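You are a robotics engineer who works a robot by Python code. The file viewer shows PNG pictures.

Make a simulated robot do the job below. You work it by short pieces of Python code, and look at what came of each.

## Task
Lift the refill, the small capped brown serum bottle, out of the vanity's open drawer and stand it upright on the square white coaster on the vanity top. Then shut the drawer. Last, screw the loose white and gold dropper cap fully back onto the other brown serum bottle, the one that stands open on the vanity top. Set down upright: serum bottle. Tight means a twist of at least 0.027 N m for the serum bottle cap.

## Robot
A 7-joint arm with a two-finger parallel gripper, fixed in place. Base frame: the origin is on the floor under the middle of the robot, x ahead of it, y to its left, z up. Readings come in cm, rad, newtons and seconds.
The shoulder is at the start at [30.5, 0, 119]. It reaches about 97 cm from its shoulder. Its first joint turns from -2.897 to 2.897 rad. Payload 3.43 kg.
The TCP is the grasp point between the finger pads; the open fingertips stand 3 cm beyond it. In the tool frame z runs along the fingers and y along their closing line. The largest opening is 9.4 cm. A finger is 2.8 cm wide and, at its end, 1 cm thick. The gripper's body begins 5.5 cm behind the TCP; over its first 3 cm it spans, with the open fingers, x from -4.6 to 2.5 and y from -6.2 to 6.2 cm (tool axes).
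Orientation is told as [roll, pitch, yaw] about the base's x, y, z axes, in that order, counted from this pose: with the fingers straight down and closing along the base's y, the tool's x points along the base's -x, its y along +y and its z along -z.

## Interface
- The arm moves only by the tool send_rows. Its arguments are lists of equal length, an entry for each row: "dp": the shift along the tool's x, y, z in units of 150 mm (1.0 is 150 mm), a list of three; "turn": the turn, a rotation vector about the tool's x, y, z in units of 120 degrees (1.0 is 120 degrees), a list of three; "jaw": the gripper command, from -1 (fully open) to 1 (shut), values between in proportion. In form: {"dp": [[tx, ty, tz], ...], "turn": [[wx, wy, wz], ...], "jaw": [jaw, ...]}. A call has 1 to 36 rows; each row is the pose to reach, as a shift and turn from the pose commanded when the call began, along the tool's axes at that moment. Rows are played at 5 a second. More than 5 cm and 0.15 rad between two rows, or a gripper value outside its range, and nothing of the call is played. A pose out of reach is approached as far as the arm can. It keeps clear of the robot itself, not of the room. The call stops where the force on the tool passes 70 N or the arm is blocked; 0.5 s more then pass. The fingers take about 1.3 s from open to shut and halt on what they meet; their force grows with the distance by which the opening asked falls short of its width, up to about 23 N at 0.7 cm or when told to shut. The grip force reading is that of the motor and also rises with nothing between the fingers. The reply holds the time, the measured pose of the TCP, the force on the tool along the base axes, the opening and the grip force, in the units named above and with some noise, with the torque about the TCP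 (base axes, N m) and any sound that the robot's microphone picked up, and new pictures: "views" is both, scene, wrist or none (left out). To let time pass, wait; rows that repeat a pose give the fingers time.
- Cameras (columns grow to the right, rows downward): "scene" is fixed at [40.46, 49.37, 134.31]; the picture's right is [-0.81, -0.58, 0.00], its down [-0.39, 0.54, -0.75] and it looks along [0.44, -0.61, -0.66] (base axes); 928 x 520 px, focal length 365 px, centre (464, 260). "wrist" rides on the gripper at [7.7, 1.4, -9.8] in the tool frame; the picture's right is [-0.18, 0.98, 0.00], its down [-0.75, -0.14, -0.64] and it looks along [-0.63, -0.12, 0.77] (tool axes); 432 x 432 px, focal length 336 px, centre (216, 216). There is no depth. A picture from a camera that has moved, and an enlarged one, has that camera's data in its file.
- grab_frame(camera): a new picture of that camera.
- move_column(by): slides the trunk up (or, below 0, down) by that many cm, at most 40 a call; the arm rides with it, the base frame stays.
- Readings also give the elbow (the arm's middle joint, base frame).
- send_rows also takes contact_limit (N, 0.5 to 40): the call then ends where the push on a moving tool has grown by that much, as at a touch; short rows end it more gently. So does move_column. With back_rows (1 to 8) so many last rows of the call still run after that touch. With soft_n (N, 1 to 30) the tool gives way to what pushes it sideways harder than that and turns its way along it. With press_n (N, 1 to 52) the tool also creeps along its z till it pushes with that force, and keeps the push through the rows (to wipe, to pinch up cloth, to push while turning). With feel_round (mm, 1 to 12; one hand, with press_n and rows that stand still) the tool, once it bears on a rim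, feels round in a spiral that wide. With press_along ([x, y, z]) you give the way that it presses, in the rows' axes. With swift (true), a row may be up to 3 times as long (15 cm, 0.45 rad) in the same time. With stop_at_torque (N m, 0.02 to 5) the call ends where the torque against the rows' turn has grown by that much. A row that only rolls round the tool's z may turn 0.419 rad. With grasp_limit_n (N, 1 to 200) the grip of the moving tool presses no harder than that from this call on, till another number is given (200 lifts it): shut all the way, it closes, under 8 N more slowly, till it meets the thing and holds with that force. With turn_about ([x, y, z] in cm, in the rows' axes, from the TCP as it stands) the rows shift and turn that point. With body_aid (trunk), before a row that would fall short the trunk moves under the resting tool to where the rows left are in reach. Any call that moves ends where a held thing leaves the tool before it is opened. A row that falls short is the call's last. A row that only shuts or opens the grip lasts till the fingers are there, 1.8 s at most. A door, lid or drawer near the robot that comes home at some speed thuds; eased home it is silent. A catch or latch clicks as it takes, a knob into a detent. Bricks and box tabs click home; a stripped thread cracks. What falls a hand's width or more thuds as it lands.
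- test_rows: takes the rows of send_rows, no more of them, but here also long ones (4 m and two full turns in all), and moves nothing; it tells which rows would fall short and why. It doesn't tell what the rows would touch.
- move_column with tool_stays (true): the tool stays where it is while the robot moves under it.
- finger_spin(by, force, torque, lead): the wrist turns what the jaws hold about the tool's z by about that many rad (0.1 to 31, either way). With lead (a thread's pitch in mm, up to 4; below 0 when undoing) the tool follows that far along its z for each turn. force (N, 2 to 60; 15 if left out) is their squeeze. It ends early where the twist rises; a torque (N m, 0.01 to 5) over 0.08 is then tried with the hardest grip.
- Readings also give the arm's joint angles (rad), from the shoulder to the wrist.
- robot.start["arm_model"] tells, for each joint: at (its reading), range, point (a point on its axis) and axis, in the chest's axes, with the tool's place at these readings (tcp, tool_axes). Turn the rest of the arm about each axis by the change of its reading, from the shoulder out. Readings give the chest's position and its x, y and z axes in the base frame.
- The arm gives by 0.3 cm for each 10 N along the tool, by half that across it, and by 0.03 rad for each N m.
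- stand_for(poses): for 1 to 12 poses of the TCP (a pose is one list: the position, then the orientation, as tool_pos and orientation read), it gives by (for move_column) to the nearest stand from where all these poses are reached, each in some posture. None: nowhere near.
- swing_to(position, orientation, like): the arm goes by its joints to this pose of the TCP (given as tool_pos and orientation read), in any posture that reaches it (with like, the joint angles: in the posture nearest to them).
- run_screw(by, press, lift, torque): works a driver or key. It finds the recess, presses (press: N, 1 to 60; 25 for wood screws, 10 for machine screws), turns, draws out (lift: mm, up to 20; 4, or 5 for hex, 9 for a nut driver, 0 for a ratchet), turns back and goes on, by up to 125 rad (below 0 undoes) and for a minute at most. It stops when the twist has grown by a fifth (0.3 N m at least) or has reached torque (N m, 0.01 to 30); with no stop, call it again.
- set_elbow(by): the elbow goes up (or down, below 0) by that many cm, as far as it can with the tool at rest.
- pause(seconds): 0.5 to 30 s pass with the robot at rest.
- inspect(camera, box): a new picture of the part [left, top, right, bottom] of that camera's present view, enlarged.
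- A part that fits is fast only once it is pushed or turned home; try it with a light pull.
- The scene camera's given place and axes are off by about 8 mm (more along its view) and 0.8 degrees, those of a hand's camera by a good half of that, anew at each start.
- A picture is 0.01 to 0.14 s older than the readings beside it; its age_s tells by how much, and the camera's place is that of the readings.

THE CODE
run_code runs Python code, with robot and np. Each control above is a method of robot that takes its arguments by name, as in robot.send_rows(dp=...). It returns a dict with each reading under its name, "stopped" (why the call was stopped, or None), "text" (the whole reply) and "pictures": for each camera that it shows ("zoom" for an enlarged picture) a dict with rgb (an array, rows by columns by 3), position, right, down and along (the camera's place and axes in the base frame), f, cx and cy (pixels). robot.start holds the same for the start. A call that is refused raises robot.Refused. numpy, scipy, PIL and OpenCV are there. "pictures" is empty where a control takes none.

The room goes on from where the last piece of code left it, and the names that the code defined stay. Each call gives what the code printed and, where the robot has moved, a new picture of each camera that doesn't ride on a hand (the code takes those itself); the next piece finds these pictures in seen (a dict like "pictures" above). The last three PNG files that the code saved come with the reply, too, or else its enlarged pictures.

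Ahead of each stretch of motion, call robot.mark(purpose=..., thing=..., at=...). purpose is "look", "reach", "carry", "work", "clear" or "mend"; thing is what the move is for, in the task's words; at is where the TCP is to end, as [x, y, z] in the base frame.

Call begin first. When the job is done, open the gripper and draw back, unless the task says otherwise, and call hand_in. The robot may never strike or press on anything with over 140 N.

Request:
begin()

```text
The code runs in /workdir/runs/start0.
time: 0.0
tool_pos: [64.29, -26.77, 104.64]
orientation: [-0.001, 0.003, 0.001]
ft_force: [-0.3, -0.3, -0.1]
torque: [0.01, 0.01, -0.04]
opening: 9.39
grip_force: 0.0
joint angles: [1.571, 1.318, -1.206, 2.143, 1.545, -2.011, 0.52]
elbow: [34.33, -39.31, 110.16]
trunk travel left (down, up): [-30.5, 18.5]
chest position: [30.68, -0.09, 118.79]
chest axes: [[1.0, -0.0004, -0.0013], [0.0004, 1.0, 0.0007], [0.0013, -0.0007, 1.0]]
at 0 s; pictures: scene
```

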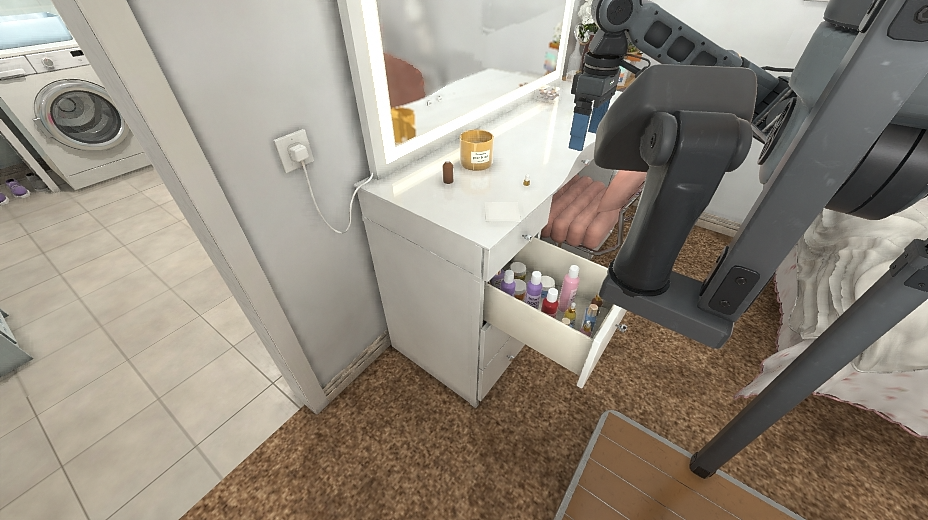

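```python
from PIL import Image
print(robot.start.keys())
print(robot.start['arm_model'])
def save(p,name,scale=1):
    im=Image.fromarray(np.asarray(p['rgb']).astype(np.uint8))
    if scale!=1: im=im.resize((int(im.width*scale),int(im.height*scale)),Image.LANCZOS)
    im.save(name)
def info(p): return {k:v for k,v in p.items() if k!='rgb'}
s0=robot.start['pictures']['scene']; print(info(s0))
r=robot.inspect(camera='scene',box=[470,230,650,390]); z1=r['pictures']['zoom']; save(z1,'a.png'); print(info(z1), z1['rgb'].shape)
r=robot.inspect(camera='scene',box=[420,115,570,235]); z2=r['pictures']['zoom']; save(z2,'b.png'); print(info(z2), z2['rgb'].shape)
r=robot.grab_frame(camera='wrist'); w0=r['pictures']['wrist']; save(w0,'c.png',2); print(info(w0))
```

```text
dict_keys(['stopped', 'text', 'time', 'tool_pos', 'orientation', 'ft_force', 'torque', 'opening', 'grip_force', 'joint angles', 'elbow', 'trunk travel left (down, up)', 'chest position', 'chest axes', 'pictures', 'arm_model'])
{'at': [1.57027, 1.31737, -1.20672, 2.14257, 1.54374, -2.0101, 0.51993], 'range': [[-2.86234, 2.86234], [-1.46608, 2.16421], [-2.56563, 2.56563], [0.03491, 2.56563], [-2.86234, 2.86234], [-2.00713, 2.00713], [-3.00197, 3.00197]], 'point': [[-0.16, 0.09, 10.12], [-0.15, 0.08, 0.12], [-0.14, -11.62, -2.9], [3.53, -39.26, -8.6], [14.48, -37.49, -3.81], [33.55, -26.57, 6.54], [33.56, -26.57, -0.46]], 'axis': [[0.0013, -0.0007, -1.0], [-1.0, -0.0006, -0.0013], [0.0009, -0.9682, -0.25], [-0.3571, -0.2338, 0.9043], [0.785, 0.4496, 0.4262], [0.4964, -0.8681, 0.0014], [0.0015, -0.0008, -1.0]], 'slides': [False, False, False, False, False, False, False], 'tcp': [33.58, -26.58, -13.96], 'tool_axes': [[-1.0, 0.0005, -0.0015], [0.0005, 1.0, -0.0008], [0.0015, -0.0008, -1.0]]}
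{'position': array([ 40.46,  49.37, 134.31]), 'right': array([-0.8113, -0.5846,  0.    ]), 'down': array([-0.3857,  0.5353, -0.7514]), 'along': array([ 0.4393, -0.6097, -0.6598]), 'f': 364.8, 'cx': 464.0, 'cy': 260.0, 'age_s': 0.114}
{'position': array([ 40.46,  49.37, 134.31]), 'right': array([-0.8113, -0.5846,  0.    ]), 'down': array([-0.3857,  0.5353, -0.7514]), 'along': array([ 0.4393, -0.6097, -0.6598]), 'f': 1185.6, 'cx': 152.0, 'cy': 97.5, 'age_s': 0.114} (520, 928, 3)
{'position': array([ 40.46,  49.37, 134.31]), 'right': array([-0.8113, -0.5846,  0.    ]), 'down': array([-0.3857,  0.5353, -0.7514]), 'along': array([ 0.4393, -0.6097, -0.6598]), 'f': 1580.7, 'cx': 329.7, 'cy': 628.3, 'age_s': 0.114} (520, 928, 3)
{'position': array([ 56.69, -25.37, 114.41]), 'right': array([0.185 , 0.9827, 0.0015]), 'down': array([ 0.7538, -0.1428,  0.6413]), 'along': array([ 0.6304, -0.1175, -0.7673]), 'f': 335.8, 'cx': 216.0, 'cy': 216.0, 'age_s': 0.099}
at 0 s; pictures: a.png, b.png, c.png
```

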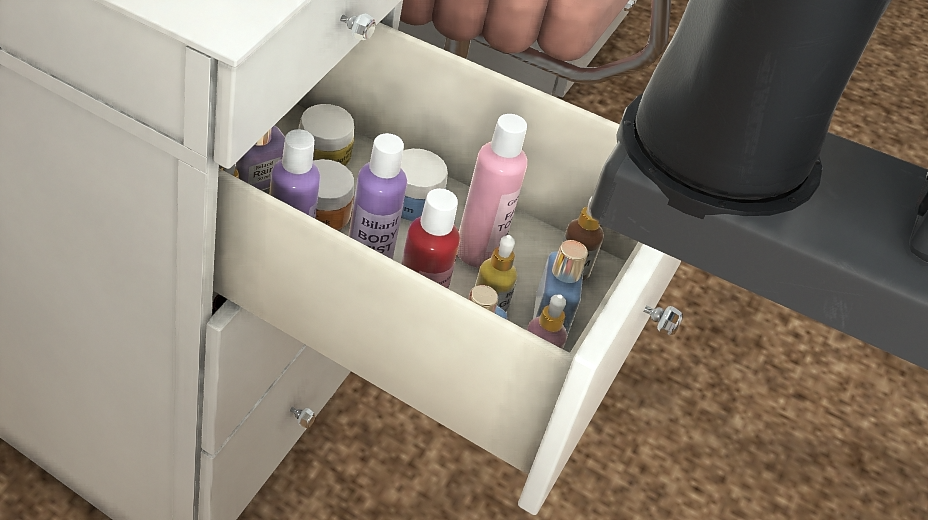

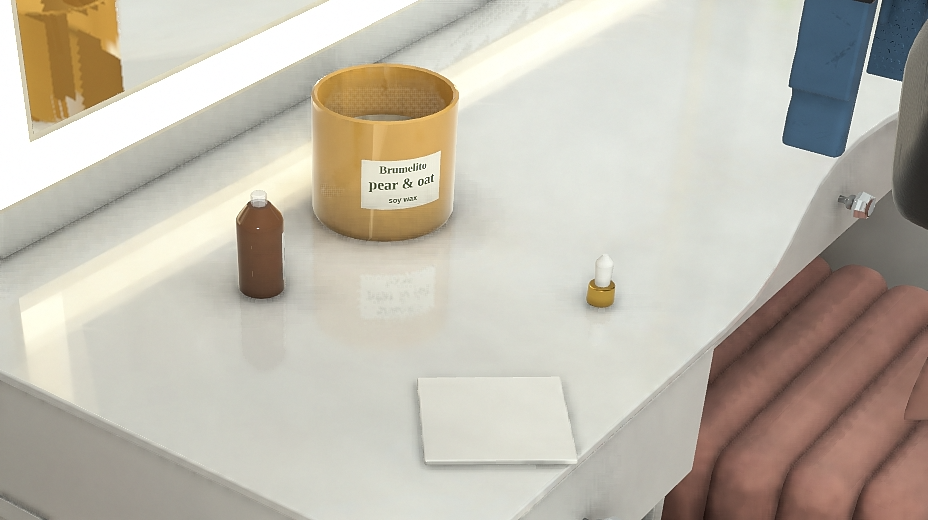

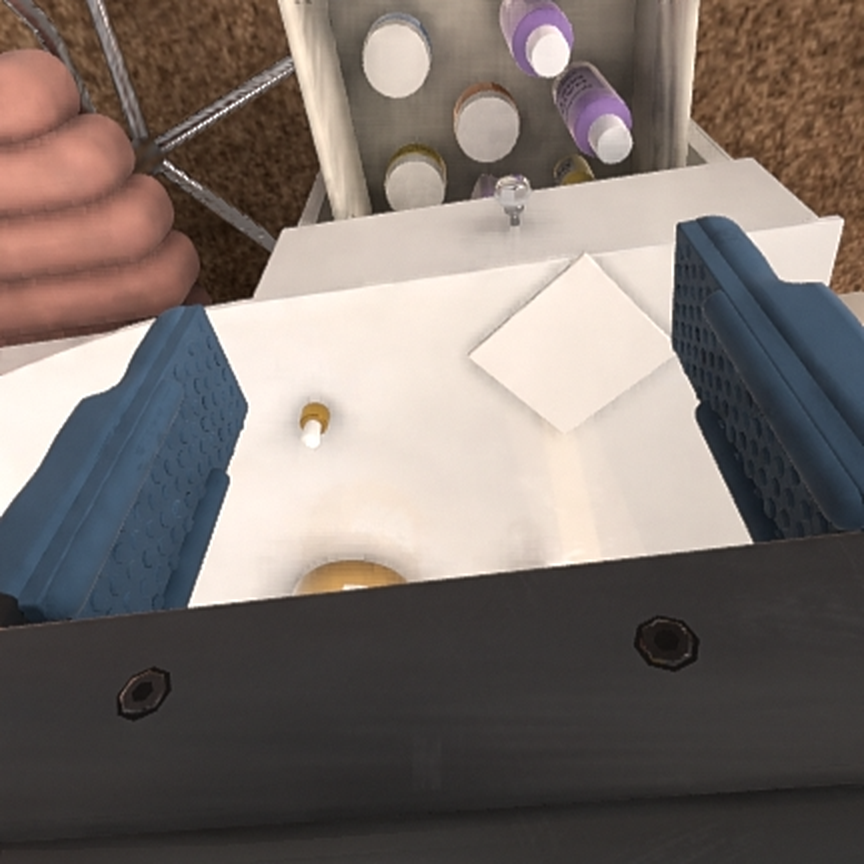

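```python
def ray(p,u,v):
    d=np.array(p['along'])+np.array(p['right'])*(u-p['cx'])/p['f']+np.array(p['down'])*(v-p['cy'])/p['f']
    return np.array(p['position'],float),d/np.linalg.norm(d)
def tri(*rs):
    A=np.zeros((3,3));b=np.zeros(3)
    for o,d in rs:
        M=np.eye(3)-np.outer(d,d);A+=M;b+=M@o
    x=np.linalg.solve(A,b)
    return x.round(2),[round(float(np.linalg.norm(np.cross(x-o,d))),2) for o,d in rs]
def onz(p,u,v,z):
    o,d=ray(p,u,v);return (o+d*(z-o[2])/d[2]).round(2)
def proj(p,X):
    d=np.array(X,float)-np.array(p['position']);z=d@np.array(p['along'])
    return np.array([p['cx']+p['f']*(d@np.array(p['right']))/z,p['cy']+p['f']*(d@np.array(p['down']))/z]).round(1)
print('cap tip',tri(ray(z2,604,256),ray(w0,311/2,443/2)))
print('cap base',tri(ray(z2,600.5,299),ray(w0,315/2,414/2)))
for n,a,b in [('c1',(577,461),(586,253)),('c2',(561,377),(469,355)),('c3',(418,378),(565,433)),('c4',(425,462),(677,354))]:
    print(n,tri(ray(z2,*a),ray(w0,b[0]/2,b[1]/2)))
for n,a,b in [('knob',(362,26),(512,190)),('purple1',(299,137),(612,145)),('purple2',(388,141),(547,55)),('jar blue',(420,166),(396,60)),('jar or',(328,177),(487,128)),('jar yel',(327,120),(415,186))]:
    print(n,tri(ray(z1,*a),ray(w0,b[0]/2,b[1]/2)))
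r=robot.inspect(camera='scene',box=[555,275,635,345]); z3=r['pictures']['zoom']; save(z3,'a.png'); print(info(z3))
r=robot.inspect(camera='scene',box=[425,150,475,192]); z4=r['pictures']['zoom']; save(z4,'b.png'); print(info(z4))
r=robot.inspect(camera='scene',box=[505,160,550,200]); z5=r['pictures']['zoom']; save(z5,'c.png'); print(info(z5))
```

```text
cap tip (array([ 80.71, -37.09,  84.48]), [0.05, 0.05])
cap base (array([ 80.82, -37.35,  81.3 ]), [0.21, 0.21])
c1 (array([ 73.14, -20.23,  81.13]), [0.27, 0.27])
c2 (array([ 78.15, -27.21,  81.41]), [0.24, 0.24])
c3 (array([ 85.3 , -22.06,  81.31]), [0.19, 0.19])
c4 (array([ 80.45, -15.22,  81.03]), [0.37, 0.37])
knob (array([ 71.74, -23.35,  74.43]), [0.19, 0.19])
purple1 (array([ 72.75, -15.99,  66.99]), [0.23, 0.23])
purple2 (array([ 66.53, -19.89,  66.93]), [0.22, 0.22])
jar blue (array([ 66.97, -30.19,  55.61]), [0.35, 0.35])
jar or (array([ 73.28, -23.88,  55.61]), [0.33, 0.33])
jar yel (array([ 77.03, -30.66,  55.68]), [0.14, 0.14])
{'position': array([ 40.46,  49.37, 134.31]), 'right': array([-0.8113, -0.5846,  0.    ]), 'down': array([-0.3857,  0.5353, -0.7514]), 'along': array([ 0.4393, -0.6097, -0.6598]), 'f': 2709.8, 'cx': -509.1, 'cy': -111.4, 'age_s': 0.114}
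{'position': array([ 40.46,  49.37, 134.31]), 'right': array([-0.8113, -0.5846,  0.    ]), 'down': array([-0.3857,  0.5353, -0.7514]), 'along': array([ 0.4393, -0.6097, -0.6598]), 'f': 4516.4, 'cx': 637.3, 'cy': 1361.9, 'age_s': 0.114}
{'position': array([ 40.46,  49.37, 134.31]), 'right': array([-0.8113, -0.5846,  0.    ]), 'down': array([-0.3857,  0.5353, -0.7514]), 'along': array([ 0.4393, -0.6097, -0.6598]), 'f': 4742.2, 'cx': -361.5, 'cy': 1300.0, 'age_s': 0.114}
at 0 s; pictures: a.png, b.png, c.png
```

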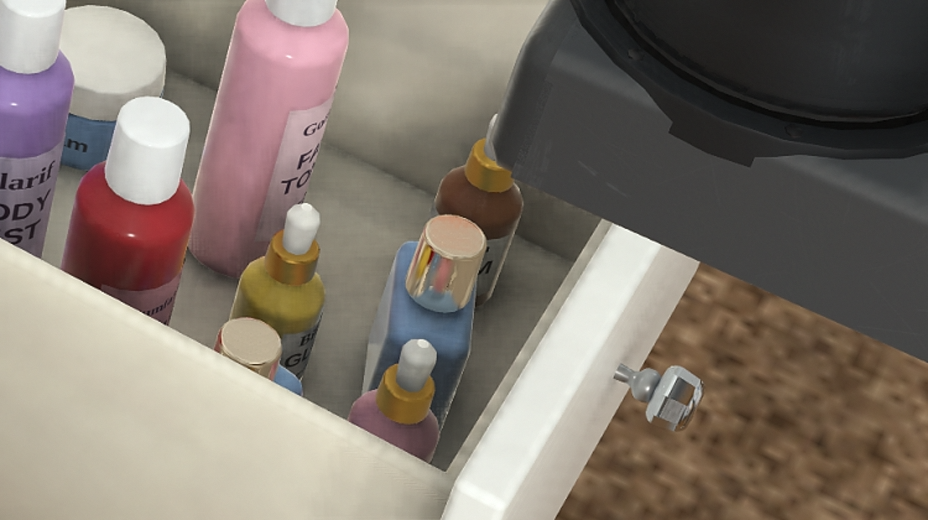

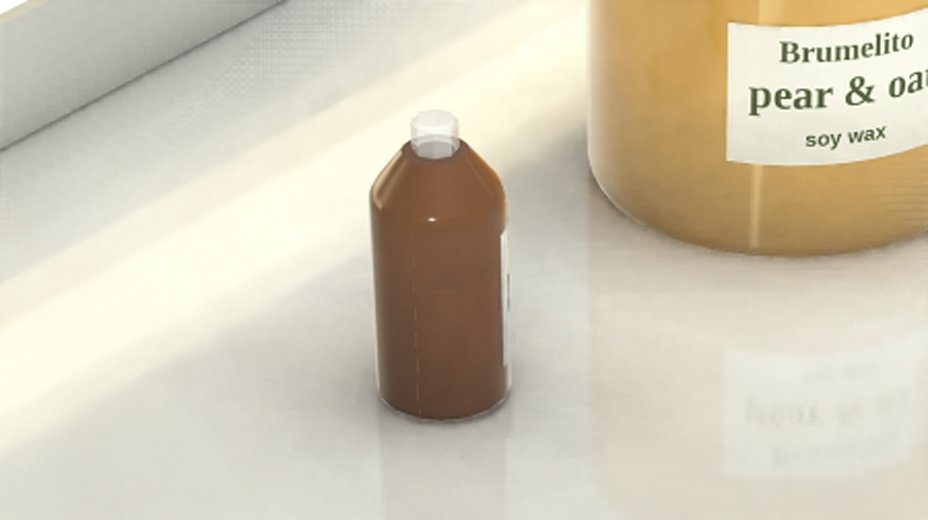

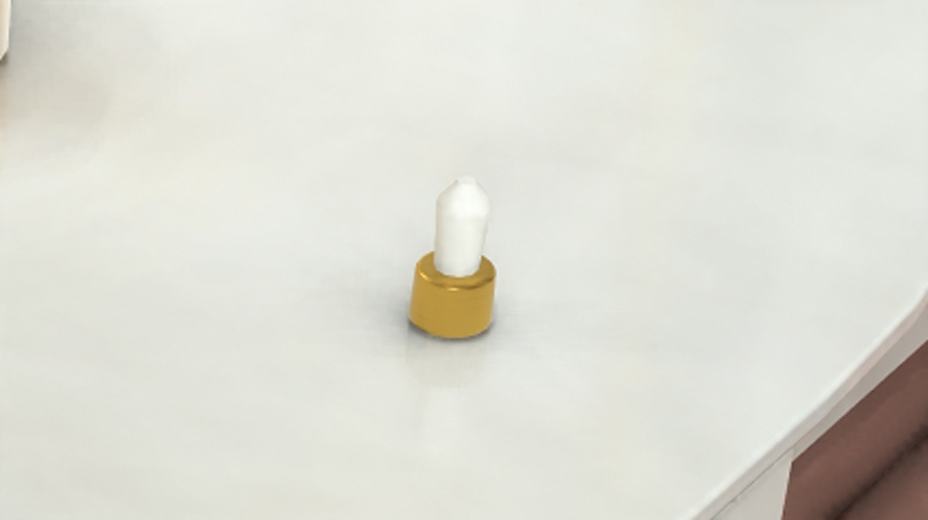

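```python
for z in [54,56,58,60,62]:
    print(z,'refill collar',onz(z3,491,165,z),'blue top',onz(z3,455,236,z),'pinkdrop',onz(z3,420,345,z),'yel',onz(z3,303,210,z))
for z in [64,66,68,70]:
    print(z,'pink tall',onz(z1,512,122,z),'red',onz(z1,442,198,z),'| near side',onz(z1,222,172,z),onz(z1,570,355,z),'far side',onz(z1,385,27,z),onz(z1,615,125,z),'front',onz(z1,572,362,z),onz(z1,590,370,z),onz(z1,641,245,z),onz(z1,679,260,z))
    print('    w far',onz(w0,300/2,0,z),onz(w0,335/2,218/2,z),onz(w0,279/2,0,z),'near',onz(w0,697/2,0,z),onz(w0,686/2,165/2,z))
print('open bottle base',onz(z4,445,390,81),onz(z4,445,390,80.8))
for z in [86,87,88,89,90]: print(z,onz(z4,435,119,z))
print('top edge',onz(z1,234,65,81),onz(s0,358,189,81), onz(z2,712,345,81))
print('candle',onz(z2,383,205,81),[onz(z2,385,92,z) for z in (88,89,90,91)])
for z in [56,58,60,62]: print('knob',onz(z1,670,320,z),onz(z1,648,311,z))
for z in [46,48,50,52]: print('front bottom',onz(z1,520,508,z),onz(z1,536,515,z))
```

```text
54 refill collar [ 51.42 -34.69  54.  ] blue top [ 51.21 -30.19  54.  ] pinkdrop [ 50.28 -24.16  54.  ] yel [ 56.59 -27.99  54.  ]
56 refill collar [ 51.15 -32.6   56.  ] blue top [ 50.94 -28.21  56.  ] pinkdrop [ 50.04 -22.33  56.  ] yel [ 56.19 -26.06  56.  ]
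58 refill collar [ 50.88 -30.51  58.  ] blue top [ 50.67 -26.23  58.  ] pinkdrop [ 49.79 -20.5   58.  ] yel [ 55.79 -24.14  58.  ]
60 refill collar [ 50.6  -28.41  60.  ] blue top [ 50.41 -24.25  60.  ] pinkdrop [ 49.55 -18.67  60.  ] yel [ 55.38 -22.21  60.  ]
62 refill collar [ 50.33 -26.32  62.  ] blue top [ 50.14 -22.26  62.  ] pinkdrop [ 49.3  -16.84  62.  ] yel [ 54.98 -20.28  62.  ]
64 pink tall [ 59.72 -31.44  64.  ] red [ 60.69 -19.37  64.  ] | near side [ 76.97 -11.35  64.  ] [ 46.4  -10.39  64.  ] far side [ 75.07 -37.09  64.  ] [ 52.25 -36.34  64.  ] front [46.06 -9.89 64.  ] [44.76 -9.97 64.  ] [ 45.75 -23.83  64.  ] [ 42.84 -24.02  64.  ]
    w far [ 61.35 -34.72  64.  ] [ 75.54 -36.47  64.  ] [ 61.11 -36.03  64.  ] near [66.03 -9.89 64.  ] [ 76.46 -10.03  64.  ]
66 pink tall [ 59.17 -29.14  66.  ] red [ 60.11 -17.41  66.  ] | near side [75.93 -9.62 66.  ] [46.23 -8.69 66.  ] far side [ 74.09 -34.63  66.  ] [ 51.91 -33.9   66.  ] front [45.9 -8.2 66. ] [44.64 -8.28 66.  ] [ 45.6  -21.75  66.  ] [ 42.77 -21.93  66.  ]
    w far [ 61.17 -34.35  66.  ] [ 74.8  -36.03  66.  ] [ 60.93 -35.61  66.  ] near [ 65.66 -10.5   66.  ] [ 75.68 -10.64  66.  ]
68 pink tall [ 58.62 -26.84  68.  ] red [ 59.54 -15.46  68.  ] | near side [74.9 -7.9 68. ] [46.06 -6.99 68.  ] far side [ 73.1  -32.17  68.  ] [ 51.58 -31.47  68.  ] front [45.74 -6.52 68.  ] [44.52 -6.6  68.  ] [ 45.45 -19.66  68.  ] [ 42.7  -19.84  68.  ]
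    w far [ 60.98 -33.97  68.  ] [ 74.05 -35.59  68.  ] [ 60.76 -35.18  68.  ] near [ 65.29 -11.12  68.  ] [ 74.89 -11.25  68.  ]
70 pink tall [ 58.08 -24.54  70.  ] red [ 58.96 -13.5   70.  ] | near side [73.86 -6.17 70.  ] [45.89 -5.29 70.  ] far side [ 72.12 -29.71  70.  ] [ 51.24 -29.03  70.  ] front [45.58 -4.83 70.  ] [44.39 -4.91 70.  ] [ 45.3  -17.58  70.  ] [ 42.64 -17.76  70.  ]
    w far [ 60.8 -33.6  70. ] [ 73.3  -35.15  70.  ] [ 60.58 -34.76  70.  ] near [ 64.92 -11.73  70.  ] [ 74.11 -11.85  70.  ]
open bottle base [100.06 -25.55  81.  ] [100.28 -25.83  80.8 ]
86 [102.5  -28.57  86.  ]
87 [101.22 -26.95  87.  ]
88 [ 99.93 -25.34  88.  ]
89 [ 98.65 -23.73  89.  ]
90 [ 97.36 -22.11  90.  ]
top edge [73.3  -6.08 81.  ] [118.33  -7.1   81.  ] [ 72.15 -36.62  81.  ]
candle [100.36 -40.46  81.  ] [array([102.43, -43.48,  88.  ]), array([101.09, -41.48,  89.  ]), array([ 99.75, -39.47,  90.  ]), array([ 98.42, -37.47,  91.  ])]
knob [ 41.68 -25.4   56.  ] [ 43.46 -25.27  56.  ]
knob [ 41.65 -23.49  58.  ] [ 43.38 -23.37  58.  ]
knob [ 41.62 -21.58  60.  ] [ 43.3  -21.46  60.  ]
knob [ 41.58 -19.68  62.  ] [ 43.23 -19.55  62.  ]
front bottom [45.64 -8.78 46.  ] [44.35 -8.96 46.  ]
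front bottom [45.52 -7.47 48.  ] [44.26 -7.64 48.  ]
front bottom [45.4  -6.15 50.  ] [44.17 -6.31 50.  ]
front bottom [45.29 -4.83 52.  ] [44.08 -4.99 52.  ]
at 0 s; pictures: none, as the robot has not moved
```

```python
r=robot.inspect(camera='scene',box=[545,20,665,160]); z6=r['pictures']['zoom']; save(z6,'a.png',1.5); print(info(z6))
r=robot.inspect(camera='wrist',box=[130,0,360,130]); z7=r['pictures']['zoom']; save(z7,'b.png',2); print(info(z7),z7['rgb'].shape)
for X in [(64.29,-26.77+4.7,101.64),(64.29,-26.77+4.7,104.64),(64.29,-26.77+6.2,110.14),(64.29+4.6,-26.77+6.2,113.14),(64.29-2.5,-26.77+6.2,113.14),(56.69,-25.37,114.41)]:
    print(X,proj(z6,X)*1.5)
```

```text
{'position': array([ 40.46,  49.37, 134.31]), 'right': array([-0.8113, -0.5846,  0.    ]), 'down': array([-0.3857,  0.5353, -0.7514]), 'along': array([ 0.4393, -0.6097, -0.6598]), 'f': 1354.9, 'cx': -59.7, 'cy': 891.4, 'age_s': 0.114}
{'position': array([ 56.69, -25.37, 114.41]), 'right': array([0.185 , 0.9827, 0.0015]), 'down': array([ 0.7538, -0.1428,  0.6413]), 'along': array([ 0.6304, -0.1175, -0.7673]), 'f': 630.8, 'cx': 161.5, 'cy': 405.7, 'age_s': 0.099} (432, 432, 3)
(64.29, -22.07, 101.64) [513.6 721.8]
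(64.29, -22.07, 104.64) [529.8 642.9]
(64.29, -20.57, 110.14) [544.8  499.35]
(68.89, -20.57, 113.14) [434.55 381.3 ]
(61.790000000000006, -20.57, 113.14) [636.75 420.45]
(56.69, -25.37, 114.41) [852.9  370.35]
at 0 s; pictures: a.png, b.png
```

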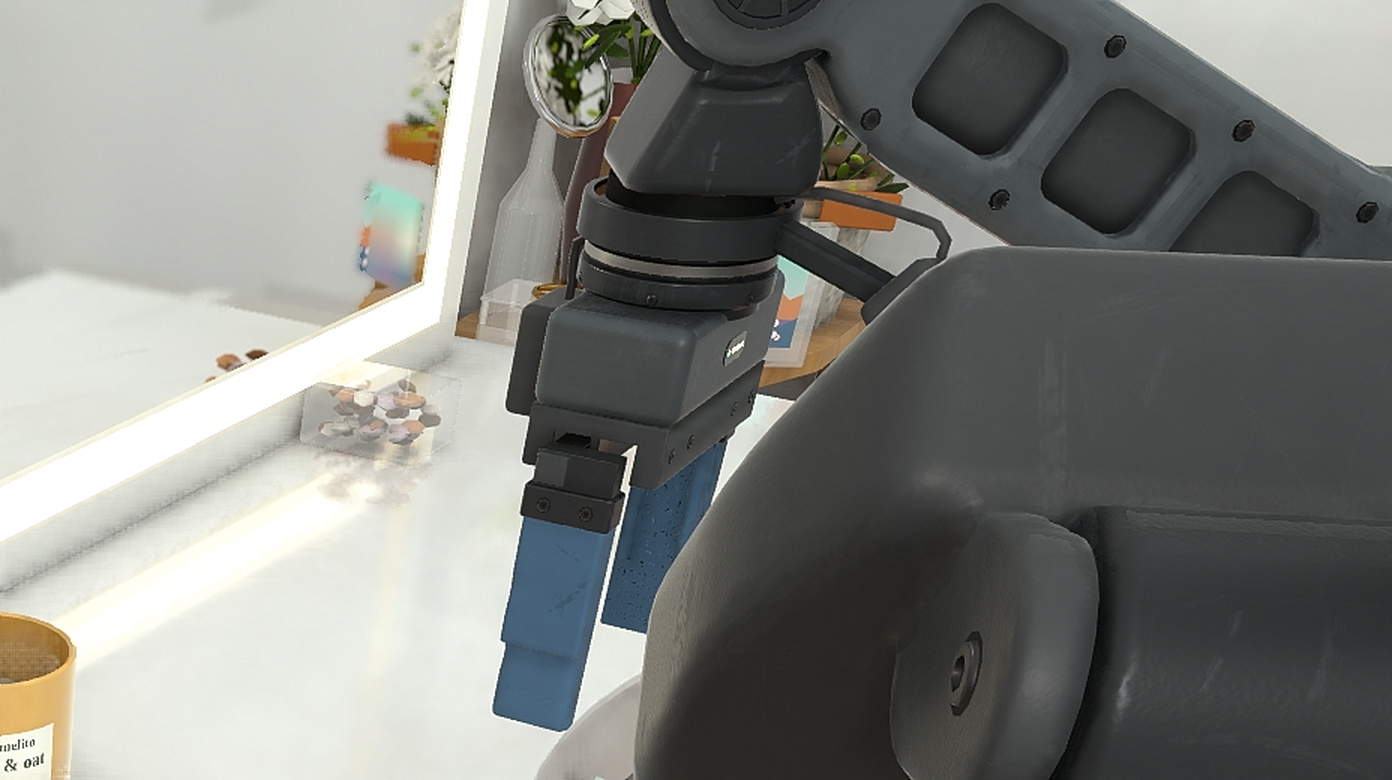

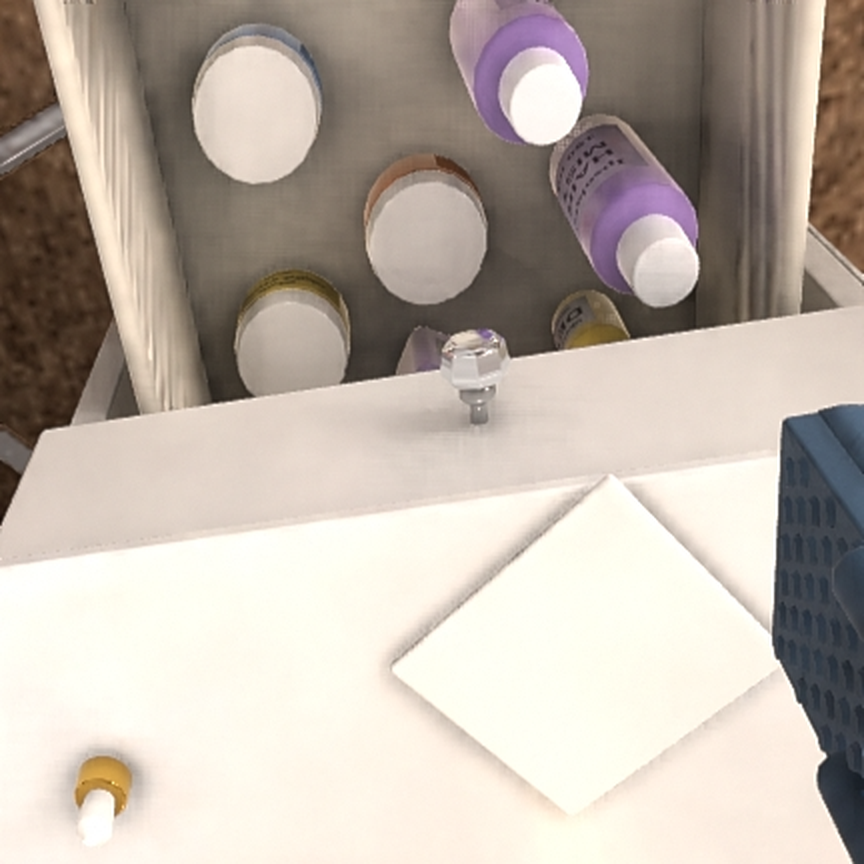

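```python
from scipy.spatial.transform import Rotation as Ro, Slerp
from scipy.interpolate import PchipInterpolator
R0=np.diag([-1.,1,-1])
def Rof(o): return Ro.from_euler('xyz',o).as_matrix()@R0
def oof(R): return Ro.from_matrix(R@R0.T).as_euler('xyz')
def jawof(w): return float(np.clip(1-2*w/9.4,-1,1))
S={'p':np.array(robot.start['tool_pos'],float),'R':Rof(robot.start['orientation']),'jaw':-1.0}
def sync(r):
    S['p']=np.array(r['tool_pos'],float);S['R']=Rof(r['orientation'])
def rows_of(P,Rs,J):
    dp=[(S['R'].T@(p-S['p'])/15).tolist() for p in P]
    tn=[(Ro.from_matrix(S['R'].T@R).as_rotvec()/np.radians(120)).tolist() for R in Rs]
    return dict(dp=dp,turn=tn,jaw=[float(j) for j in J])
def plan(wps,ori=None,jaw=None,step=3.5,rstep=0.12,blend=4,nmin=2,rspan=(0,1),jspan=(0,1)):
    pts=[S['p']]+[np.array(w,float) for w in wps]
    dense=[pts[0]]
    for i in range(1,len(pts)-1):
        a,b,c=pts[i-1],pts[i],pts[i+1]
        bl=blend[i-1] if hasattr(blend,'__len__') else blend
        la=min(bl,np.linalg.norm(a-b)/2);lc=min(bl,np.linalg.norm(c-b)/2)
        A=b+(a-b)/np.linalg.norm(a-b)*la;C=b+(c-b)/np.linalg.norm(c-b)*lc
        for t in np.linspace(0,1,15): dense.append((1-t)**2*A+2*t*(1-t)*b+t*t*C)
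    dense.append(pts[-1]);dense=np.array(dense)
    s=np.r_[0,np.cumsum(np.linalg.norm(np.diff(dense,axis=0),axis=1)+1e-9)];L=s[-1]
    R1=S['R'] if ori is None else (ori if np.ndim(ori)==2 else Rof(ori))
    rv=Ro.from_matrix(S['R'].T@R1).as_rotvec()
    j1=S['jaw'] if jaw is None else jaw
    def prof(t,a=0.2):
        v=1/(1-a)
        return np.where(t<a,v*t*t/(2*a),np.where(t>1-a,1-v*(1-t)**2/(2*a),v*(t-a/2)))
    n=max(nmin,int(np.ceil(max(L/step,np.linalg.norm(rv)/(rspan[1]-rspan[0])/rstep)*1.25)))
    u=prof(np.arange(1,n+1)/n)
    P=np.stack([np.interp(u*L,s,dense[:,k]) for k in range(3)],1)
    Rs=[S['R']@Ro.from_rotvec(rv*np.clip((x-rspan[0])/(rspan[1]-rspan[0]),0,1)).as_matrix() for x in u]
    J=S['jaw']+(j1-S['jaw'])*np.clip((u-jspan[0])/(jspan[1]-jspan[0]),0,1)
    return P,Rs,J
def play(pl,quiet=False,**kw):
    P,Rs,J=pl
    r=robot.send_rows(**rows_of(P,Rs,J),**kw)
    S['jaw']=float(J[-1])
    if r['stopped'] or 'press_n' in kw or 'soft_n' in kw: sync(r)
    else: S['p']=np.array(P[-1]);S['R']=Rs[-1]
    if not quiet: print(r['text'])
    return r
def test(pl):
    r=robot.test_rows(**rows_of(*pl));print(len(pl[0]),r['text']);return r
pl=plan([(50.9,-30.3,84),(50.9,-30.3,74)],ori=[0,0,0],jaw=jawof(5.0),step=4.5)
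test(pl)
test(plan([(50.9,-30.3,84),(50.9,-30.3,58)],ori=[0,0,0],step=4.5))
print(robot.stand_for(poses=[[50.9,-30.3,58,0,0,0],[79.3,-21.2,90,0,0,0],[80.8,-37.3,84,0,0,0],[100,-25.5,90,0,0,0]])['text'])
```

```text
10 every row is in reach
15 every row is in reach
by: None
at 0 s; pictures: scene
```

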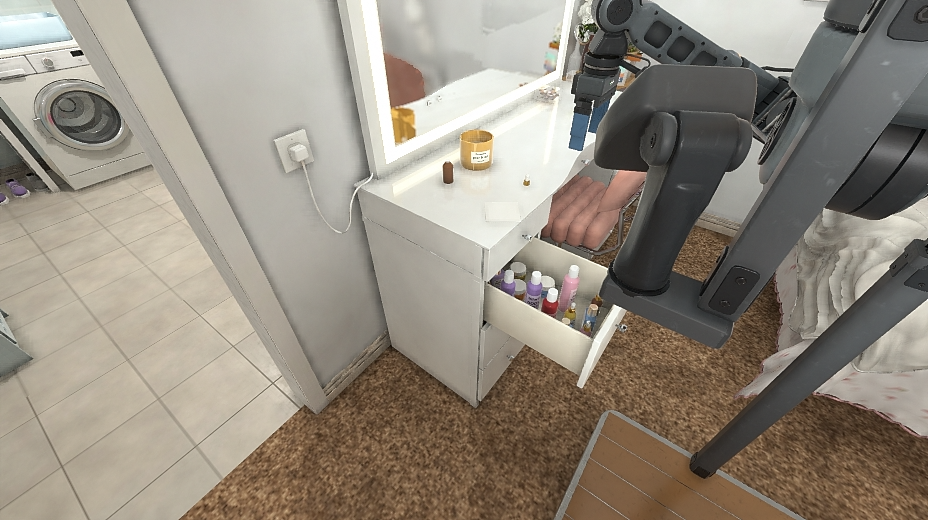

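```python
for p in [[50.9,-30.3,58,0,0,0],[79.3,-21.2,90,0,0,0],[80.8,-37.3,84,0,0,0],[100,-25.5,90,0,0,0],[100,-25.5,94,0,0,0],[100,-25.5,90,0,0,1.5],[98,-25.5,90,0,0,0]]:
    print(p,robot.stand_for(poses=[p])['text'])
test(plan([(100,-25.5,100),(100,-25.5,90)],ori=[0,0,0],step=4.5))
test(plan([(101,-26,100),(101,-26,90)],ori=[0,0,0],step=4.5))
test(plan([(102,-26,100),(102,-26,90)],ori=[0,0,0],step=4.5))
```

```text
[50.9, -30.3, 58, 0, 0, 0] by: 0.0
[79.3, -21.2, 90, 0, 0, 0] by: 0.0
[80.8, -37.3, 84, 0, 0, 0] by: -10.0
[100, -25.5, 90, 0, 0, 0] by: None
[100, -25.5, 94, 0, 0, 0] by: None
[100, -25.5, 90, 0, 0, 1.5] by: None
[98, -25.5, 90, 0, 0, 0] by: -10.0
13 every row is in reach
13 every row is in reach
13 every row is in reach
at 0 s; pictures: scene
```

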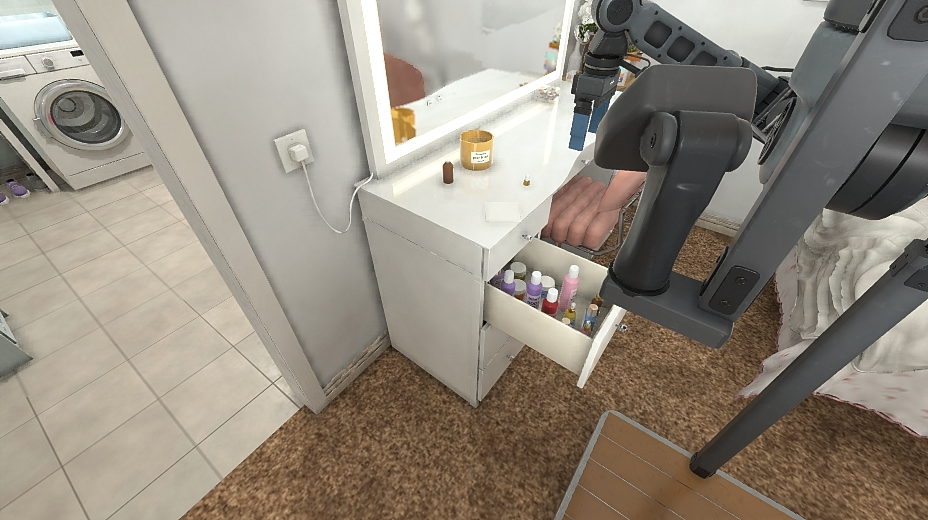

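```python
robot.mark(purpose='reach',thing='refill (small capped brown serum bottle)',at=[50.9,-30.3,73])
r=play(plan([(50.9,-30.3,84),(50.9,-30.3,73)],ori=[0,0,0],jaw=jawof(5.0),step=4.5),views='wrist')
r=robot.grab_frame(camera='wrist'); w1=r['pictures']['wrist']; save(w1,'a.png',2.5); print(info(w1))
r=robot.inspect(camera='scene',box=[520,200,680,360]); z8=r['pictures']['zoom']; save(z8,'b.png',1.5)
```

```text
time: 3.1
tool_pos: [50.77, -30.06, 73.3]
orientation: [0.004, -0.002, -0.001]
ft_force: [0.3, -0.6, -0.3]
torque: [-0.01, 0.01, -0.05]
opening: 5.15
grip_force: 0.1
joint angles: [2.087, 1.154, -2.04, 2.119, 0.97, -1.424, 0.176]
elbow: [15.48, -33.04, 101.16]
joints allow a turn about the tool's z of: [0.0, -3.665]
trunk travel left (down, up): [-30.5, 18.5]
chest position: [30.65, -0.07, 118.81]
chest axes: [[1.0, 0.0, -0.001], [0.0, 1.0, 0.0007], [0.001, -0.0007, 1.0]]
{'position': array([ 43.1 , -28.71,  82.86]), 'right': array([0.1836, 0.983 , 0.0037]), 'down': array([ 0.752 , -0.143 ,  0.6435]), 'along': array([ 0.6332, -0.1154, -0.7654]), 'f': 335.8, 'cx': 216.0, 'cy': 216.0, 'age_s': 0.127}
at 3 s; pictures: scene, a.png, b.png
```

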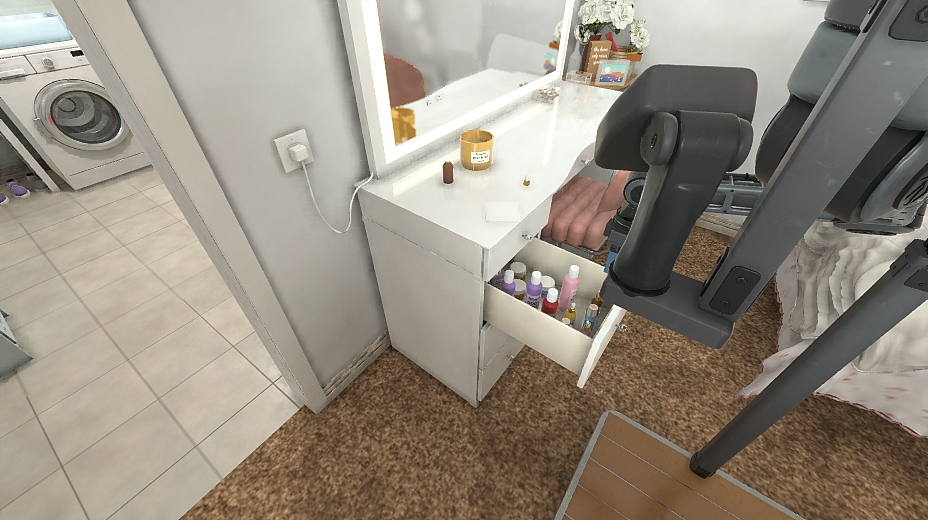

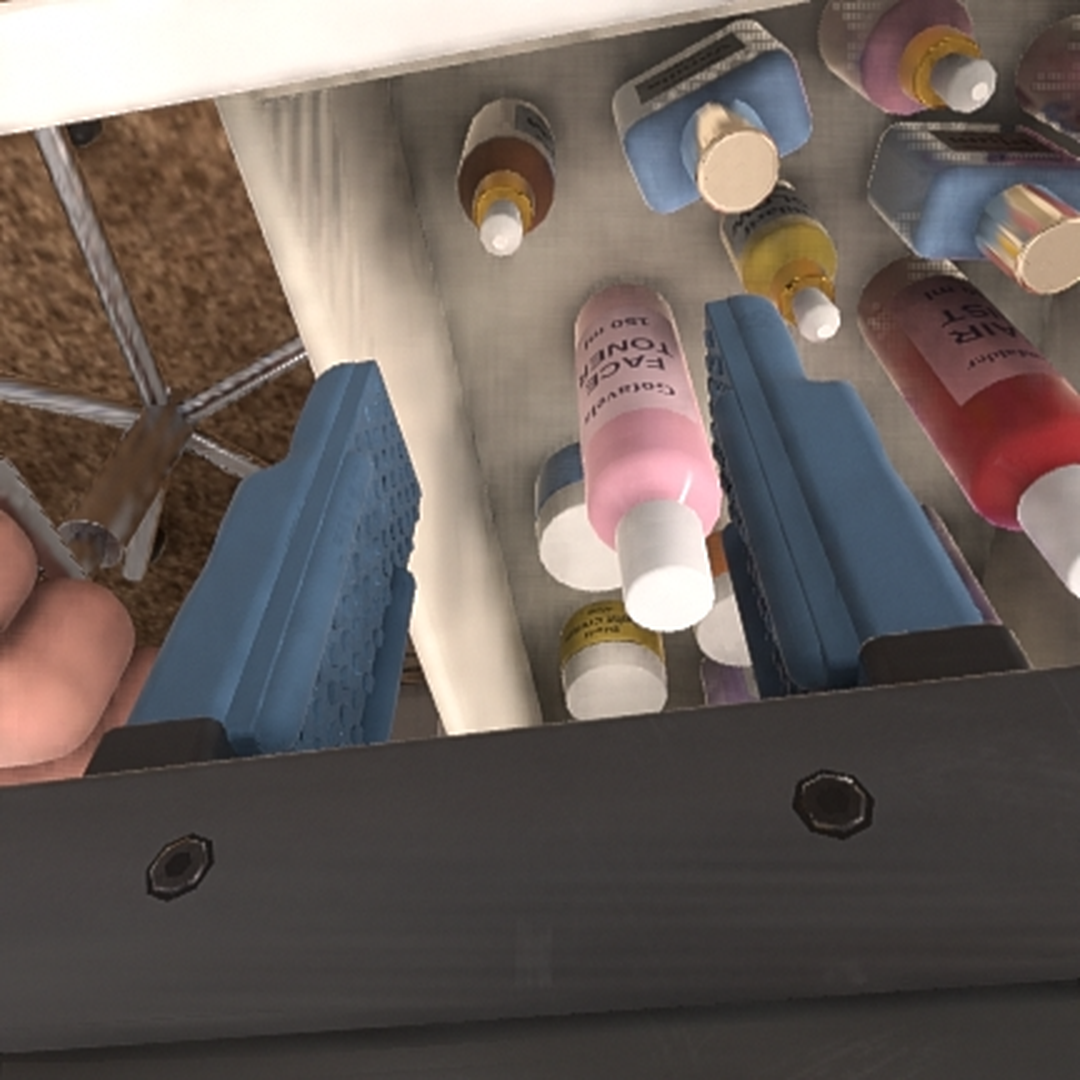

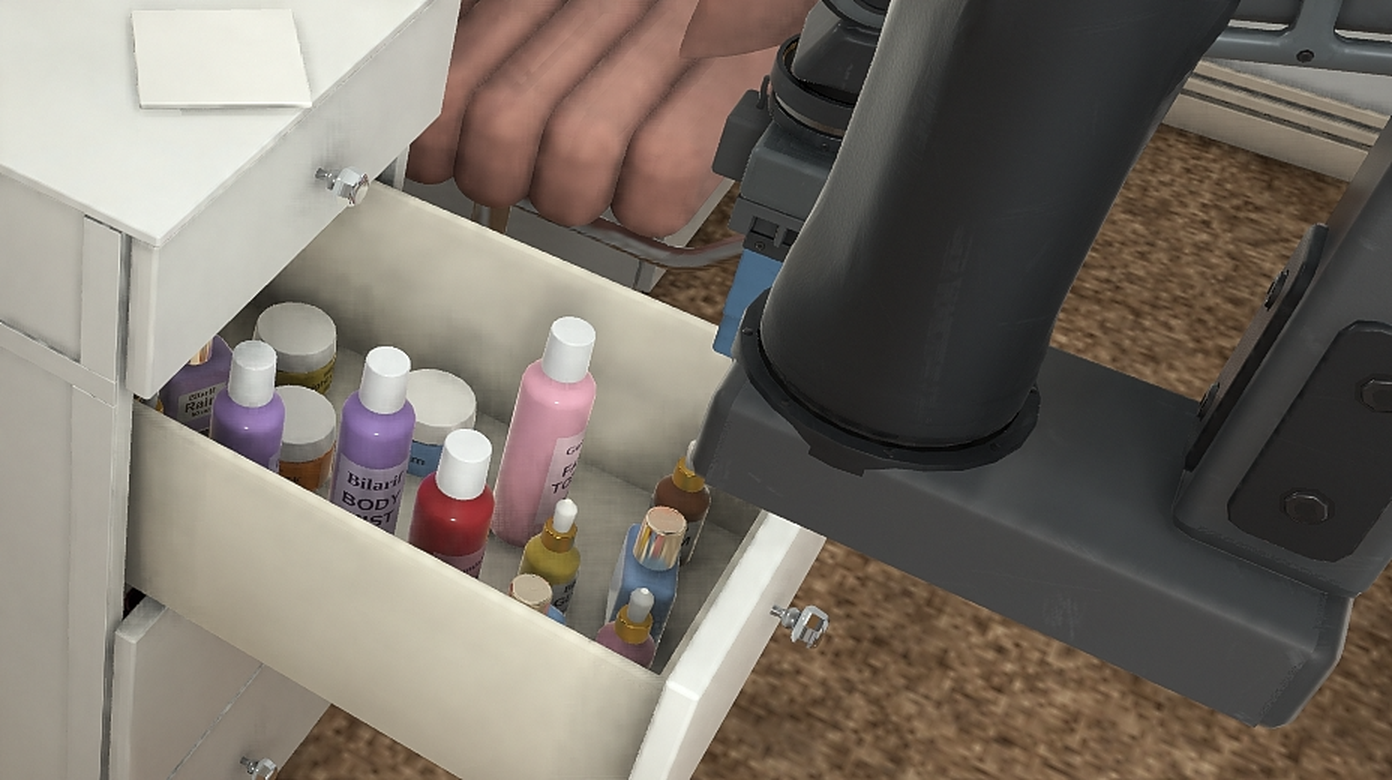

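```python
def W(p,u,v,s=2.5): return ray(p,u/s,v/s)
print('collar top',tri(W(w1,503,203),ray(z3,493,155)))
print('pink top',tri(W(w1,668,597),W(z8,573,331,1.5)))
print('blue top',tri(W(w1,738,172),ray(z3,455,236)))
print('yel tip',tri(W(w1,823,325),ray(z3,304,207)))
print('pinkdrop tip',tri(W(w1,980,87),ray(z3,421,343)))
print('jar yel',tri(W(w1,615,690),ray(z1,327,120),ray(w0,415/2,186/2)))
print('jar blue',tri(W(w1,595,540),ray(z1,420,166),ray(w0,396/2,60/2)))
for z in [64,65,66,67,68]:
    print(z,'far wall outer',onz(w1,215/2.5,100/2.5,z),onz(w1,443/2.5,735/2.5,z),'front inner edge',onz(w1,0,133/2.5,z),onz(w1,215/2.5,98/2.5,z),onz(w1,770/2.5,0,z))
for z in [49,50,51,52]:
    print(z,'floor edge',onz(w1,392/2.5,85/2.5,z),onz(w1,540/2.5,720/2.5,z),'scene',onz(z3,330,147,z),onz(z3,580,265,z))
r=robot.inspect(camera='wrist',box=[160,25,250,115]); z9=r['pictures']['zoom']; save(z9,'a.png',2); print(info(z9)); print(r['text'])
r=robot.inspect(camera='wrist',box=[312,0,432,120]); z10=r['pictures']['zoom']; save(z10,'b.png',2)
r=robot.inspect(camera='scene',box=[470,260,610,400]); z11=r['pictures']['zoom']; save(z11,'c.png',1.5)
```

```text
collar top (array([ 51.  , -31.19,  57.87]), [0.02, 0.02])
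pink top (array([ 58.93, -28.14,  66.78]), [0.04, 0.04])
blue top (array([ 50.63, -24.71,  59.61]), [0.17, 0.17])
yel tip (array([ 55.47, -22.47,  59.92]), [0.04, 0.04])
pinkdrop tip (array([ 49.67, -18.86,  59.94]), [0.11, 0.11])
jar yel (array([ 77.15, -30.95,  55.02]), [0.31, 0.26, 0.35])
jar blue (array([ 66.98, -30.48,  55.  ]), [0.31, 0.32, 0.53])
64 far wall outer [ 45.97 -35.9   64.  ] [ 67.17 -36.73  64.  ] front inner edge [ 45.73 -40.56  64.  ] [ 45.93 -35.89  64.  ] [ 46.3  -24.77  64.  ]
65 far wall outer [ 45.82 -35.52  65.  ] [ 65.89 -36.31  65.  ] front inner edge [ 45.59 -39.93  65.  ] [ 45.78 -35.51  65.  ] [ 46.13 -24.98  65.  ]
66 far wall outer [ 45.67 -35.14  66.  ] [ 64.62 -35.88  66.  ] front inner edge [ 45.45 -39.3   66.  ] [ 45.63 -35.12  66.  ] [ 45.96 -25.19  66.  ]
67 far wall outer [ 45.51 -34.76  67.  ] [ 63.34 -35.46  67.  ] front inner edge [ 45.31 -38.67  67.  ] [ 45.48 -34.74  67.  ] [ 45.79 -25.4   67.  ]
68 far wall outer [ 45.36 -34.38  68.  ] [ 62.07 -35.03  68.  ] front inner edge [ 45.17 -38.05  68.  ] [ 45.33 -34.36  68.  ] [ 45.62 -25.61  68.  ]
49 floor edge [ 48.97 -35.12  49.  ] [ 85.97 -36.59  49.  ] scene [ 58.11 -36.9   49.  ] [ 47.12 -36.62  49.  ]
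50 floor edge [ 48.8  -34.94  50.  ] [ 84.71 -36.36  50.  ] scene [ 57.9  -35.89  50.  ] [ 47.04 -35.62  50.  ]
51 floor edge [ 48.62 -34.75  51.  ] [ 83.44 -36.13  51.  ] scene [ 57.69 -34.88  51.  ] [ 46.96 -34.61  51.  ]
52 floor edge [ 48.45 -34.56  52.  ] [ 82.17 -35.89  52.  ] scene [ 57.49 -33.87  52.  ] [ 46.89 -33.6   52.  ]
{'position': array([ 43.1 , -28.71,  82.86]), 'right': array([0.1836, 0.983 , 0.0037]), 'down': array([ 0.752 , -0.143 ,  0.6435]), 'along': array([ 0.6332, -0.1154, -0.7654]), 'f': 1612.0, 'cx': 268.8, 'cy': 916.8, 'age_s': 0.127}
4.80 times; it has an f, cx and cy of its own
at 3 s; pictures: a.png, b.png, c.png
```

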